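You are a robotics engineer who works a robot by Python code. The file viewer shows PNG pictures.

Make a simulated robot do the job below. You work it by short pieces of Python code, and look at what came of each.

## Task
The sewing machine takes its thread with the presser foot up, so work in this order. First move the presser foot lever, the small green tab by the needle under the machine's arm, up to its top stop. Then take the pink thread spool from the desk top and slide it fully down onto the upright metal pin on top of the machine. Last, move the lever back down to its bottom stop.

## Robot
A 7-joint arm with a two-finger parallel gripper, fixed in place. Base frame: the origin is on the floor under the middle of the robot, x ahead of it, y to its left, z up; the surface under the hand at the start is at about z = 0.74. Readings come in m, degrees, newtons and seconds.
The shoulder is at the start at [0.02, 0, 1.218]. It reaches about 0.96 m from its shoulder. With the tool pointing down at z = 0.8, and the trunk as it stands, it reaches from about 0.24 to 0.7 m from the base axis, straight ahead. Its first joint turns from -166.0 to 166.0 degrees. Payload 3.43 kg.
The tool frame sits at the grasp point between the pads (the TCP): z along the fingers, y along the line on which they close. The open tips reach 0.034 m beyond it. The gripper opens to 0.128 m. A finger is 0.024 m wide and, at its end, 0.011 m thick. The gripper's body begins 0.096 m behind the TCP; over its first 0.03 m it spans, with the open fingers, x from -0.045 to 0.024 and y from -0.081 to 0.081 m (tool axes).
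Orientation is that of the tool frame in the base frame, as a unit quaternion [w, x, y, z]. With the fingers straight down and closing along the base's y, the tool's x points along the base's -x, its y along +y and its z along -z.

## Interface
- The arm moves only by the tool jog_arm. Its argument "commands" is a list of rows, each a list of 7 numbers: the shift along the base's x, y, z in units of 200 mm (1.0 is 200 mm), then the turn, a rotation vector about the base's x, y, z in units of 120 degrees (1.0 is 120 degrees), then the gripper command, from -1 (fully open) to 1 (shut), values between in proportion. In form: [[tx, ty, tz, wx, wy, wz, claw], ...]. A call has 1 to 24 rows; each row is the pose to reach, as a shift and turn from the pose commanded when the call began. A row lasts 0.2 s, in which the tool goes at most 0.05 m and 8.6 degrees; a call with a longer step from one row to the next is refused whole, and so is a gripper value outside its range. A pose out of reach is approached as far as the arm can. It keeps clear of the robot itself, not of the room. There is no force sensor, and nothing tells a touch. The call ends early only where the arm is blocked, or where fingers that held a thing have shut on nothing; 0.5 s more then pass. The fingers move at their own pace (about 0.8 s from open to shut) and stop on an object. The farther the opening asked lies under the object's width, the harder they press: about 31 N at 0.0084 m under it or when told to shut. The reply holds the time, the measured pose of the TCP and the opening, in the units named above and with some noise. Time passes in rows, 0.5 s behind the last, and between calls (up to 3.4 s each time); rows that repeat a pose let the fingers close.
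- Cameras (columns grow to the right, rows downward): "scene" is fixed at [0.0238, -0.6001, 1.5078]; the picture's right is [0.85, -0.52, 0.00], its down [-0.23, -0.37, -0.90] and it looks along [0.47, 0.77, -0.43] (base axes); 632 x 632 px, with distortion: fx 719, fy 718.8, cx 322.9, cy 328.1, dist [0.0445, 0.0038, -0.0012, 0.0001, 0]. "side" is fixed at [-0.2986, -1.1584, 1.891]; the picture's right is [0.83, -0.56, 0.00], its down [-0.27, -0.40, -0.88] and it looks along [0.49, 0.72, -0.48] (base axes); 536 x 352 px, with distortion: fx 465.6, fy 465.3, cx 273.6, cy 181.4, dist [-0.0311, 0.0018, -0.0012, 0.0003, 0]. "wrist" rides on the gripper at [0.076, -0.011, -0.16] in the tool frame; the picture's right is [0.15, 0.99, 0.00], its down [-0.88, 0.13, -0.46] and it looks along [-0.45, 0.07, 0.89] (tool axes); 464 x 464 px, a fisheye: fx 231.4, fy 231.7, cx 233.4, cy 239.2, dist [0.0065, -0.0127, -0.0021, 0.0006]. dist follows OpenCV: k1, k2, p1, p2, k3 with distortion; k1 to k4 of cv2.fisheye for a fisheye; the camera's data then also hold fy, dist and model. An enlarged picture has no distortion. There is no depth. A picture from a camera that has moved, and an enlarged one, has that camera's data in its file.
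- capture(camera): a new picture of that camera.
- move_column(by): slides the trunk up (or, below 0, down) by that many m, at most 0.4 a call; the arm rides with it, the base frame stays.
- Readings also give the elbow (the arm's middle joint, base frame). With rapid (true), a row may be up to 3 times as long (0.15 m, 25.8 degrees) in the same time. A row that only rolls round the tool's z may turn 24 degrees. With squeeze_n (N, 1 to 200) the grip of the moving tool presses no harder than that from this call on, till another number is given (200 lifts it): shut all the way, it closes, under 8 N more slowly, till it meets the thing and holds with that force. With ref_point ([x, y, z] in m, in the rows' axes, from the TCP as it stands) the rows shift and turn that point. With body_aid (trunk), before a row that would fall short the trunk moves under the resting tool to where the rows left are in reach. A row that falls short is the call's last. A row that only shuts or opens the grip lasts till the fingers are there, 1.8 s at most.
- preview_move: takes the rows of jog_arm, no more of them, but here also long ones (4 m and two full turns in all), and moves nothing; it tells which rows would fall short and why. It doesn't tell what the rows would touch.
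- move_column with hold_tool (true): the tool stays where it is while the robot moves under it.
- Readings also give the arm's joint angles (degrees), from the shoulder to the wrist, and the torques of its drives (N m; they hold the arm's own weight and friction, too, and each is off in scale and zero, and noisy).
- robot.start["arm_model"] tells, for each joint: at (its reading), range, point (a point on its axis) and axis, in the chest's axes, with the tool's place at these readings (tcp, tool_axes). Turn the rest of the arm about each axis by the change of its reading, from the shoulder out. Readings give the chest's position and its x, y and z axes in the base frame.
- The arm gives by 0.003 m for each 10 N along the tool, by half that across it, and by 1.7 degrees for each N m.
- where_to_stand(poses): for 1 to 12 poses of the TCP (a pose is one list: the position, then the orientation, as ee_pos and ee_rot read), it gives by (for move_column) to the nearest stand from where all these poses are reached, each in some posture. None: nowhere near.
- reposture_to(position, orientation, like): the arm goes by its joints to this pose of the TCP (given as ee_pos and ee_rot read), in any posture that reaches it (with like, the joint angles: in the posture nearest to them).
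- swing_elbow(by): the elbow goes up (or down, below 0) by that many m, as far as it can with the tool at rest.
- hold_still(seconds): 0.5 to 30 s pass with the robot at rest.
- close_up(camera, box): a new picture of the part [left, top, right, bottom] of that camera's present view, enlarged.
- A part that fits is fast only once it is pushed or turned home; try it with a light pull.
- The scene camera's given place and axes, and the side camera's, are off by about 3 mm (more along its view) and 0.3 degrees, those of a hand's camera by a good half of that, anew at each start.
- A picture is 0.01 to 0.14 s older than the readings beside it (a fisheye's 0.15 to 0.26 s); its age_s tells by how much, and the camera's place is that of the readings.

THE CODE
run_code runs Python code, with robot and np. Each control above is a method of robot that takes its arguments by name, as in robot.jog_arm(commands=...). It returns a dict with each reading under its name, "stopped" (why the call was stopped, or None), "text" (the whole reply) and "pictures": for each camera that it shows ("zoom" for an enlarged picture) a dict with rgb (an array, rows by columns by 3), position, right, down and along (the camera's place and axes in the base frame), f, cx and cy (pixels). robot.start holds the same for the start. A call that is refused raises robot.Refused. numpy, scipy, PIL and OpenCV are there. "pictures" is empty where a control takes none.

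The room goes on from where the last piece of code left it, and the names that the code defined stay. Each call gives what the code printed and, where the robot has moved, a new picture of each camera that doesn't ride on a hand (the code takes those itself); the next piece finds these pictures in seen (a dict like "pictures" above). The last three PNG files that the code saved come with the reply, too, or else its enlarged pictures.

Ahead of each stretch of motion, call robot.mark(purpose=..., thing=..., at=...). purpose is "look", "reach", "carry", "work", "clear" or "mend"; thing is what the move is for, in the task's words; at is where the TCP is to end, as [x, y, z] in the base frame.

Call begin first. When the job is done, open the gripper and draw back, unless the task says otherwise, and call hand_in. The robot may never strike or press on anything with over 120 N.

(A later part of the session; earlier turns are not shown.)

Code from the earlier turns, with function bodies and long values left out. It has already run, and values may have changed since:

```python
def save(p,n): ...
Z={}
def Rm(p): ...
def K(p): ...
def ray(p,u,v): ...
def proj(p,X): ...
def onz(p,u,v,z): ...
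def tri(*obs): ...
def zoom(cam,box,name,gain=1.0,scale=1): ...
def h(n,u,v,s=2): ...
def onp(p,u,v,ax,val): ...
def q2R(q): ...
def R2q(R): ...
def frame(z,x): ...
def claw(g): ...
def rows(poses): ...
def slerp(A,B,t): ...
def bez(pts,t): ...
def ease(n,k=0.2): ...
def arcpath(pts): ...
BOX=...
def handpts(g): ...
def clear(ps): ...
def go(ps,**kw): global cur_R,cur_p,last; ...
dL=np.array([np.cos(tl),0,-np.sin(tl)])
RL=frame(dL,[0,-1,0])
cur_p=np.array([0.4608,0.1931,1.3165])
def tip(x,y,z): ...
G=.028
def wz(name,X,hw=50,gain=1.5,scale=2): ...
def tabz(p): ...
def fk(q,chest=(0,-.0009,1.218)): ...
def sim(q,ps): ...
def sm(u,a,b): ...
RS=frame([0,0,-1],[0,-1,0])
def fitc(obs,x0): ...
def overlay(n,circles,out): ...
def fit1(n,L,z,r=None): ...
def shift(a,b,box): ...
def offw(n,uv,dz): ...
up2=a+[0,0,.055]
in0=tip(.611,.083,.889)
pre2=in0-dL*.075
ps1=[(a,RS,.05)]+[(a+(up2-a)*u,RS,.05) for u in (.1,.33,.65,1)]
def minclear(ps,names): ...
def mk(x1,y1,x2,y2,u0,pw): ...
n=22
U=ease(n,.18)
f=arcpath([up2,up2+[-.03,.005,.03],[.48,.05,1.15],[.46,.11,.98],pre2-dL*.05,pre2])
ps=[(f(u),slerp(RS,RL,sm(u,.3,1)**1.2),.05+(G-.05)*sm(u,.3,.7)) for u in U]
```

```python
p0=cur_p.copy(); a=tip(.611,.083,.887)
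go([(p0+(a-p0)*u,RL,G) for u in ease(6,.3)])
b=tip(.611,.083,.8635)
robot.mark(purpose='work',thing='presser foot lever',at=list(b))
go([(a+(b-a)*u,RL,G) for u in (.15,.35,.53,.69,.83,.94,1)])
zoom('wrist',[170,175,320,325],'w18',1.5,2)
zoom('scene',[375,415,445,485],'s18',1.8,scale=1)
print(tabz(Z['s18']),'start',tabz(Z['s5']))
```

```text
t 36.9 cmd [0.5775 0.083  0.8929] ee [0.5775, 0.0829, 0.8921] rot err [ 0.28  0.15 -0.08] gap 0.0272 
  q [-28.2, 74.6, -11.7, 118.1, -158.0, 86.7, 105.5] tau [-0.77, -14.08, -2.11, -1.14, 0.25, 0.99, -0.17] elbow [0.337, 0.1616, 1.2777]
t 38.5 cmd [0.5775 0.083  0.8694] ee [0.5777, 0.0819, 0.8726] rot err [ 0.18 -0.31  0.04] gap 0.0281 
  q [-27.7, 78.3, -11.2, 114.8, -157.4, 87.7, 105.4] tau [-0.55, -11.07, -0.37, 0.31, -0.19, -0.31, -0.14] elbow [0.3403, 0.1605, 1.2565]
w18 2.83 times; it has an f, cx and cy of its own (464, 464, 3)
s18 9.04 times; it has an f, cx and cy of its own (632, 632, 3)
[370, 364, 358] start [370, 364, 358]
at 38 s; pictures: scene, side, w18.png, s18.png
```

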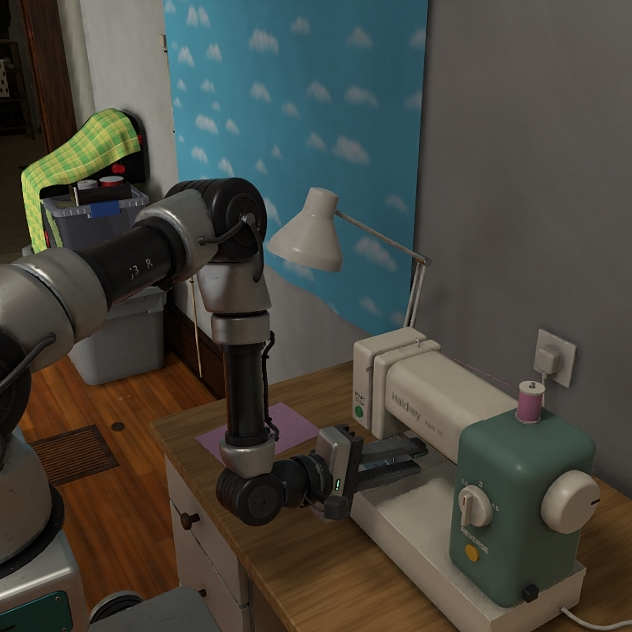

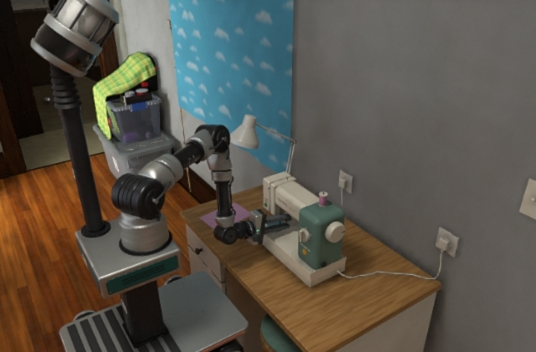

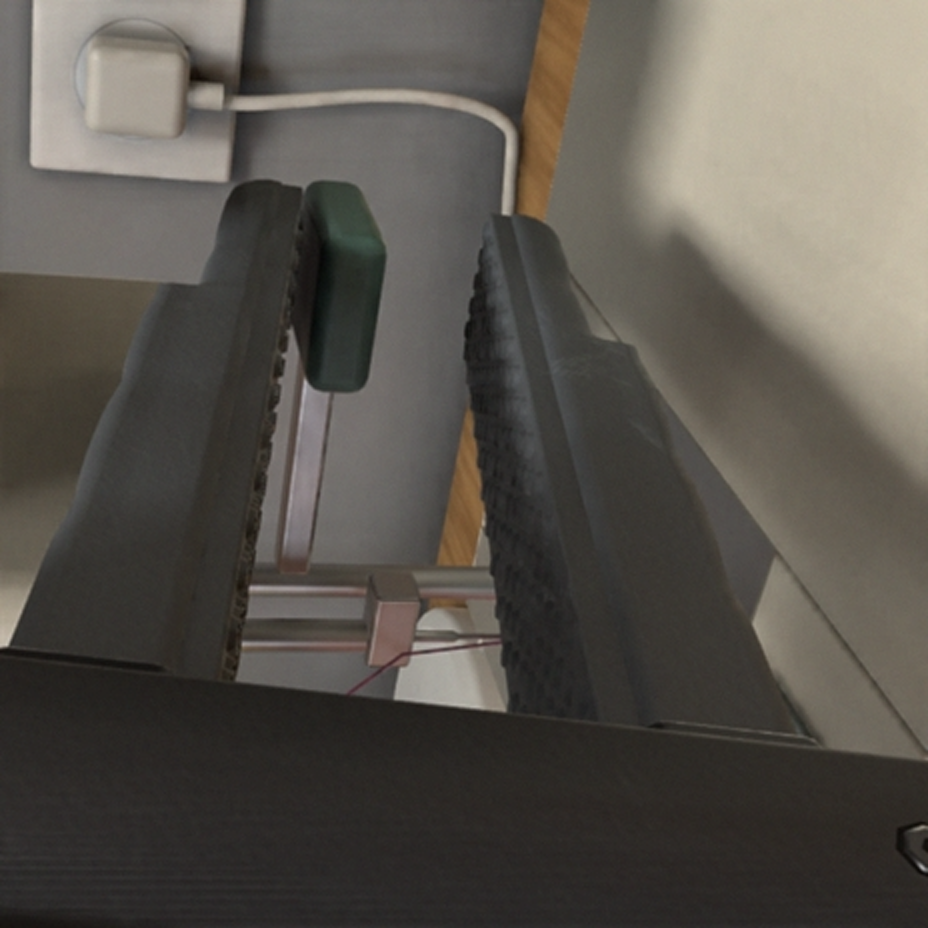

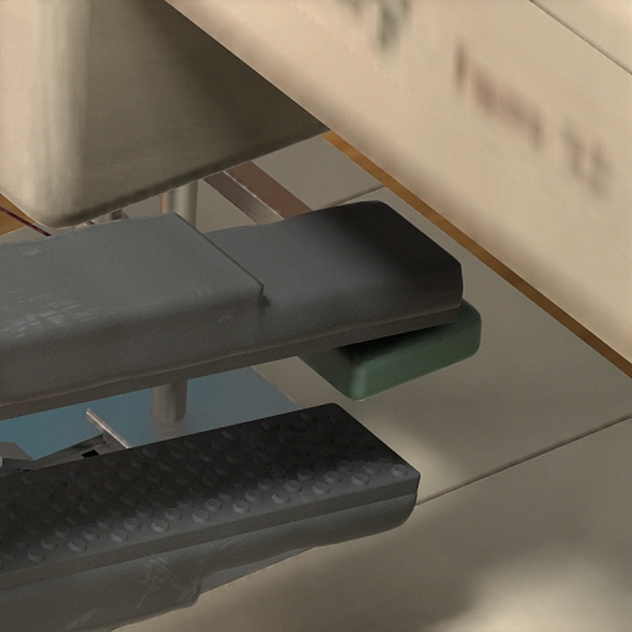

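```python
go([(tip(.611,.083,.862),RL,G),(tip(.611,.083,.861),RL,G)])
zoom('scene',[375,415,445,485],'s19',1.8,scale=1)
print(tabz(Z['s19']),'start',tabz(Z['s5']))
o0=tip(.611,.083,.875); o1=o0-dL*.06; end=np.array([.455,.083,.925]); 
t2=np.radians(22); RE=frame([np.cos(t2),0,-np.sin(t2)],[0,-1,0])
f=arcpath([o1,o1-dL*.03,end])
ps=[(cur_p+(o0-cur_p)*.45,RL,G),(o0-dL*.002,RL,G)]+[(o0+(o1-o0)*u,RL,G) for u in (.25,.6,1)]+[(f(u),slerp(RL,RE,u),g) for u,g in zip((.35,.65,.88,1),(.045,.075,.105,.128))]
clear(ps); print(robot.preview_move(commands=rows(ps))['text'])
```

```text
t 39.0 cmd [0.5775 0.083  0.8669] ee [0.5797, 0.0829, 0.8697] rot err [ 0.17 -0.88 -0.07] gap 0.029 
  q [-27.7, 78.7, -11.2, 114.4, -157.1, 88.1, 105.4] tau [-2.22, -9.47, 0.7, 1.51, -0.97, -1.22, -0.22] elbow [0.3428, 0.1637, 1.256]
s19 9.04 times; it has an f, cx and cy of its own (632, 632, 3)
[370, 364, 359] start [370, 364, 358]
clear {'bed': (0.028, 0), 'head': (0.012, 4), 'arm': (0.028, 2), 'pillar': (0.11, 0), 'dial': (0.095, 0), 'needle': (0.039, 0), 'pin': (0.197, 8), 'desk': (0.068, 0), 'spool': (0.184, 8)} max step 0.025 4.2
every row is in reach
at 39 s; pictures: scene, side, s19.png
```

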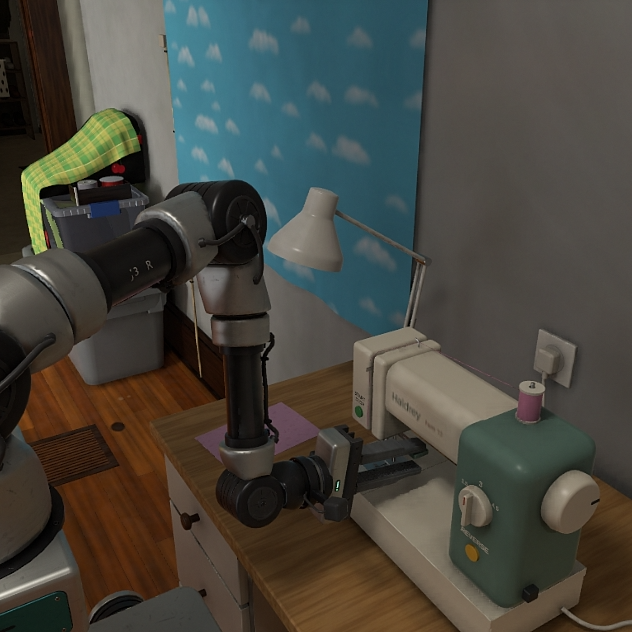

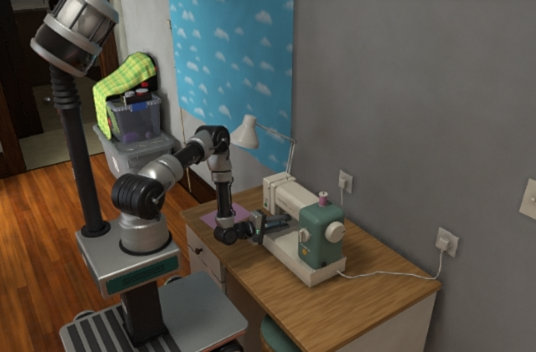

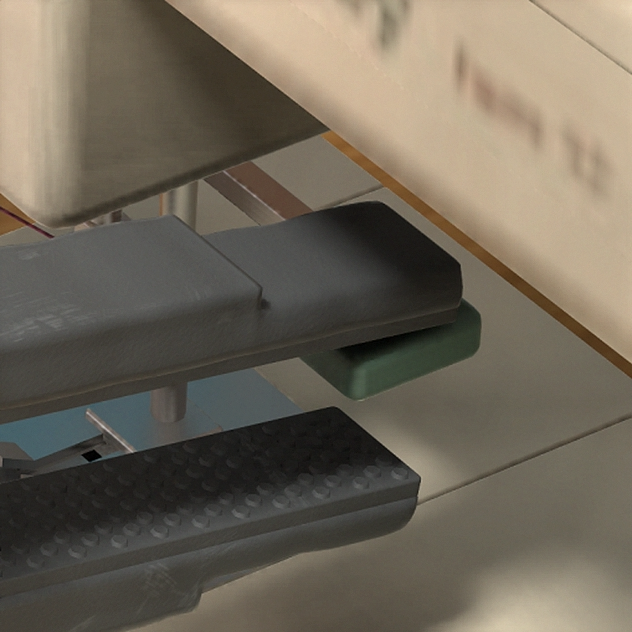

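```python
robot.mark(purpose='clear',thing='presser foot lever',at=list(end))
go(ps)
zoom('scene',[375,415,445,485],'s20',1.8,scale=1)
print(tabz(Z['s20']),'start',tabz(Z['s5']))
zoom('scene',[480,335,585,440],'s21',1.5,1)
zoom('scene',[310,310,630,630],'s22',1.5,scale=2)
```

```text
t 41.3 cmd [0.455 0.083 0.925] ee [0.4552, 0.082, 0.9223] rot err [ 0.2  -0.03  0.14] gap 0.1279 
  q [-36.9, 64.8, -11.8, 142.3, -155.8, 86.8, 112.2] tau [-0.76, -11.57, -1.9, 1.97, 0.42, 0.9, -0.13] elbow [0.2968, 0.1986, 1.3372]
s20 9.04 times; it has an f, cx and cy of its own (632, 632, 3)
[370, 365, 358] start [370, 364, 358]
s21 6.03 times; it has an f, cx and cy of its own (632, 632, 3)
s22 1.99 times; it has an f, cx and cy of its own (632, 632, 3)
at 41 s; pictures: scene, side, s20.png, s21.png, s22.png
```

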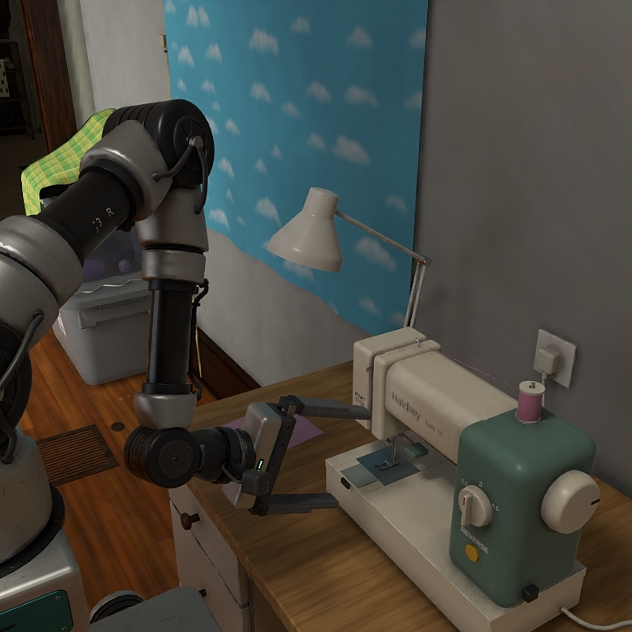

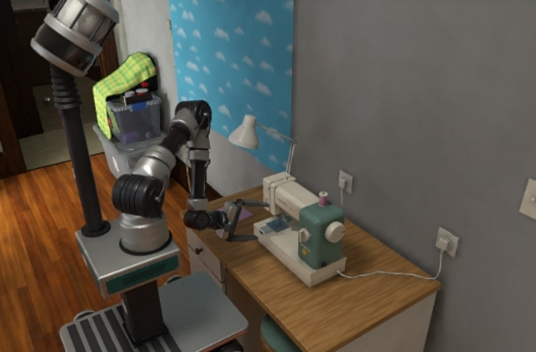

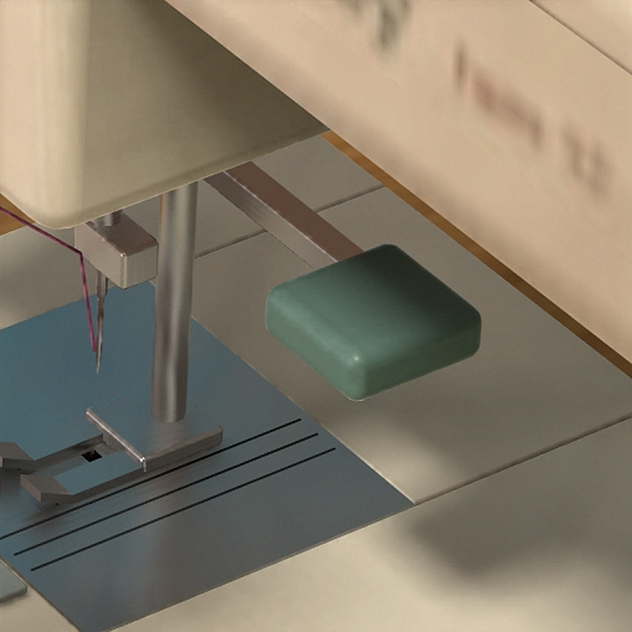

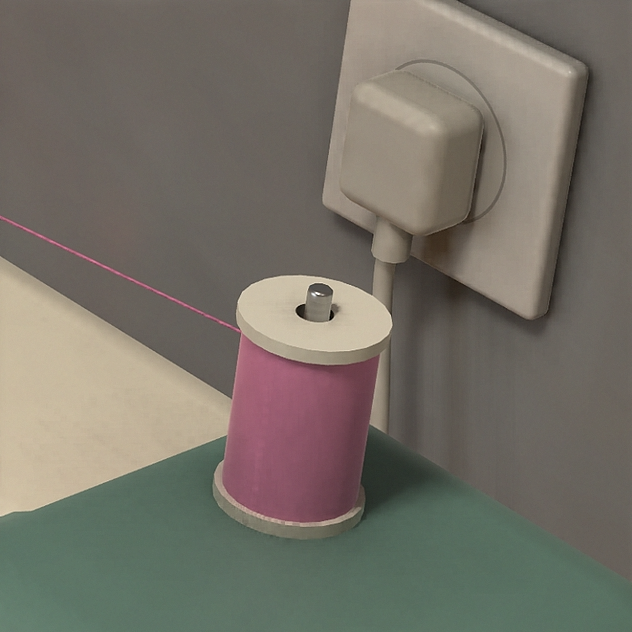

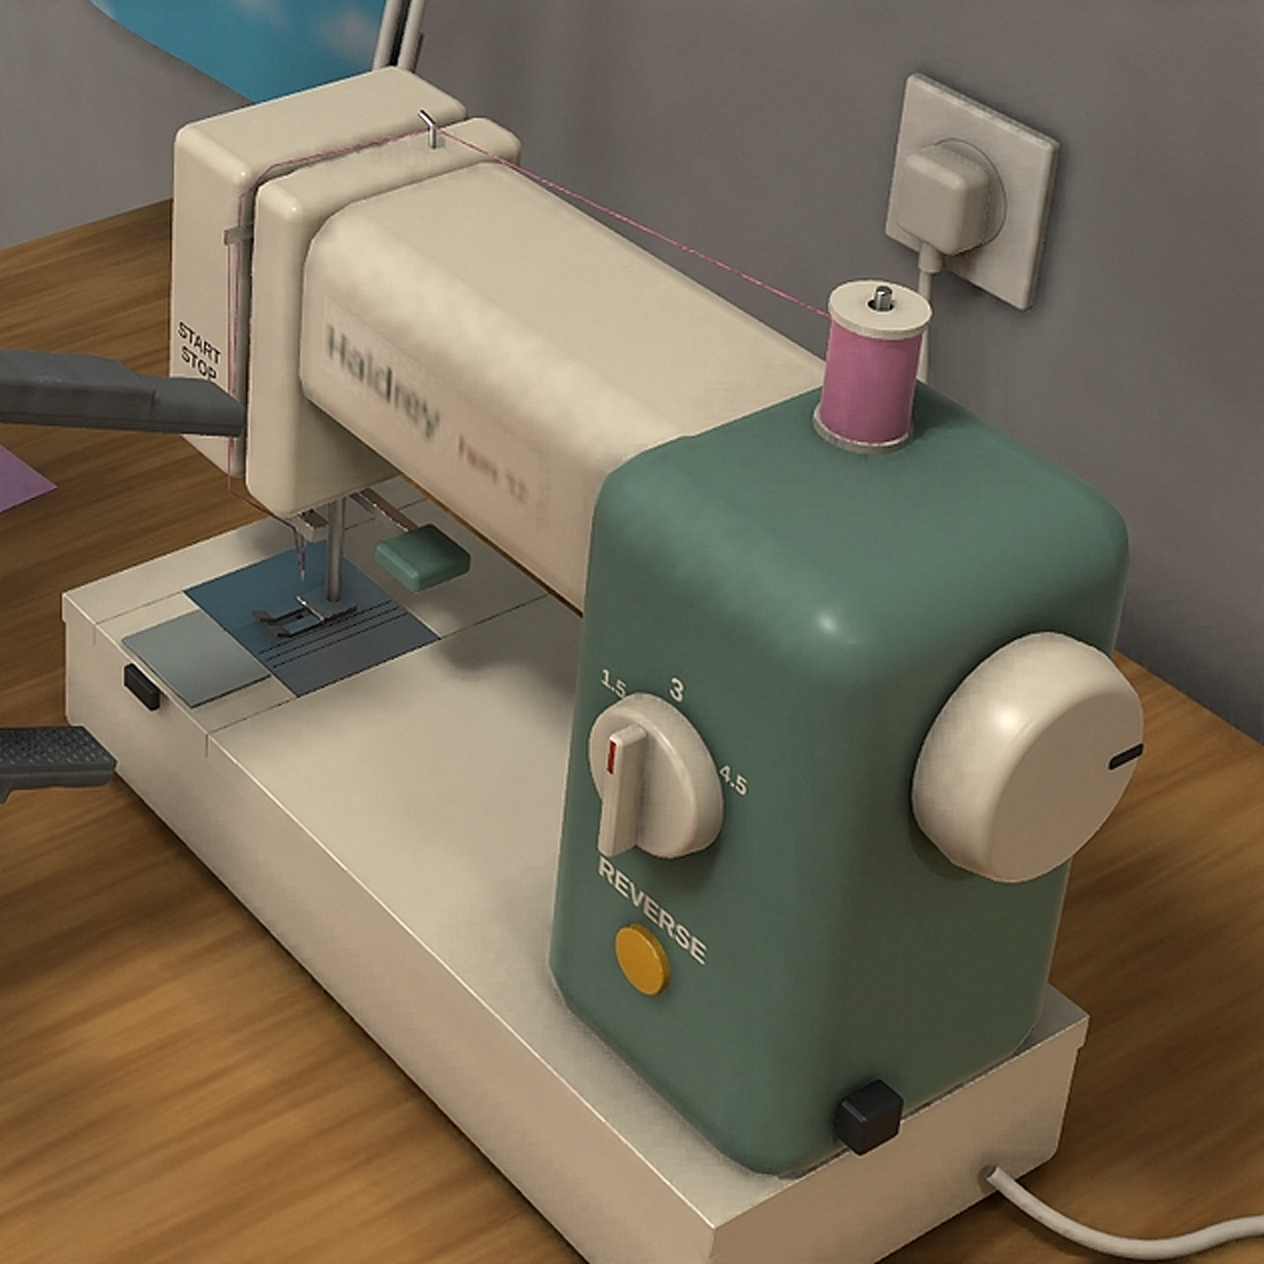

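Request:
hand_in()

```text
Handed in.
```

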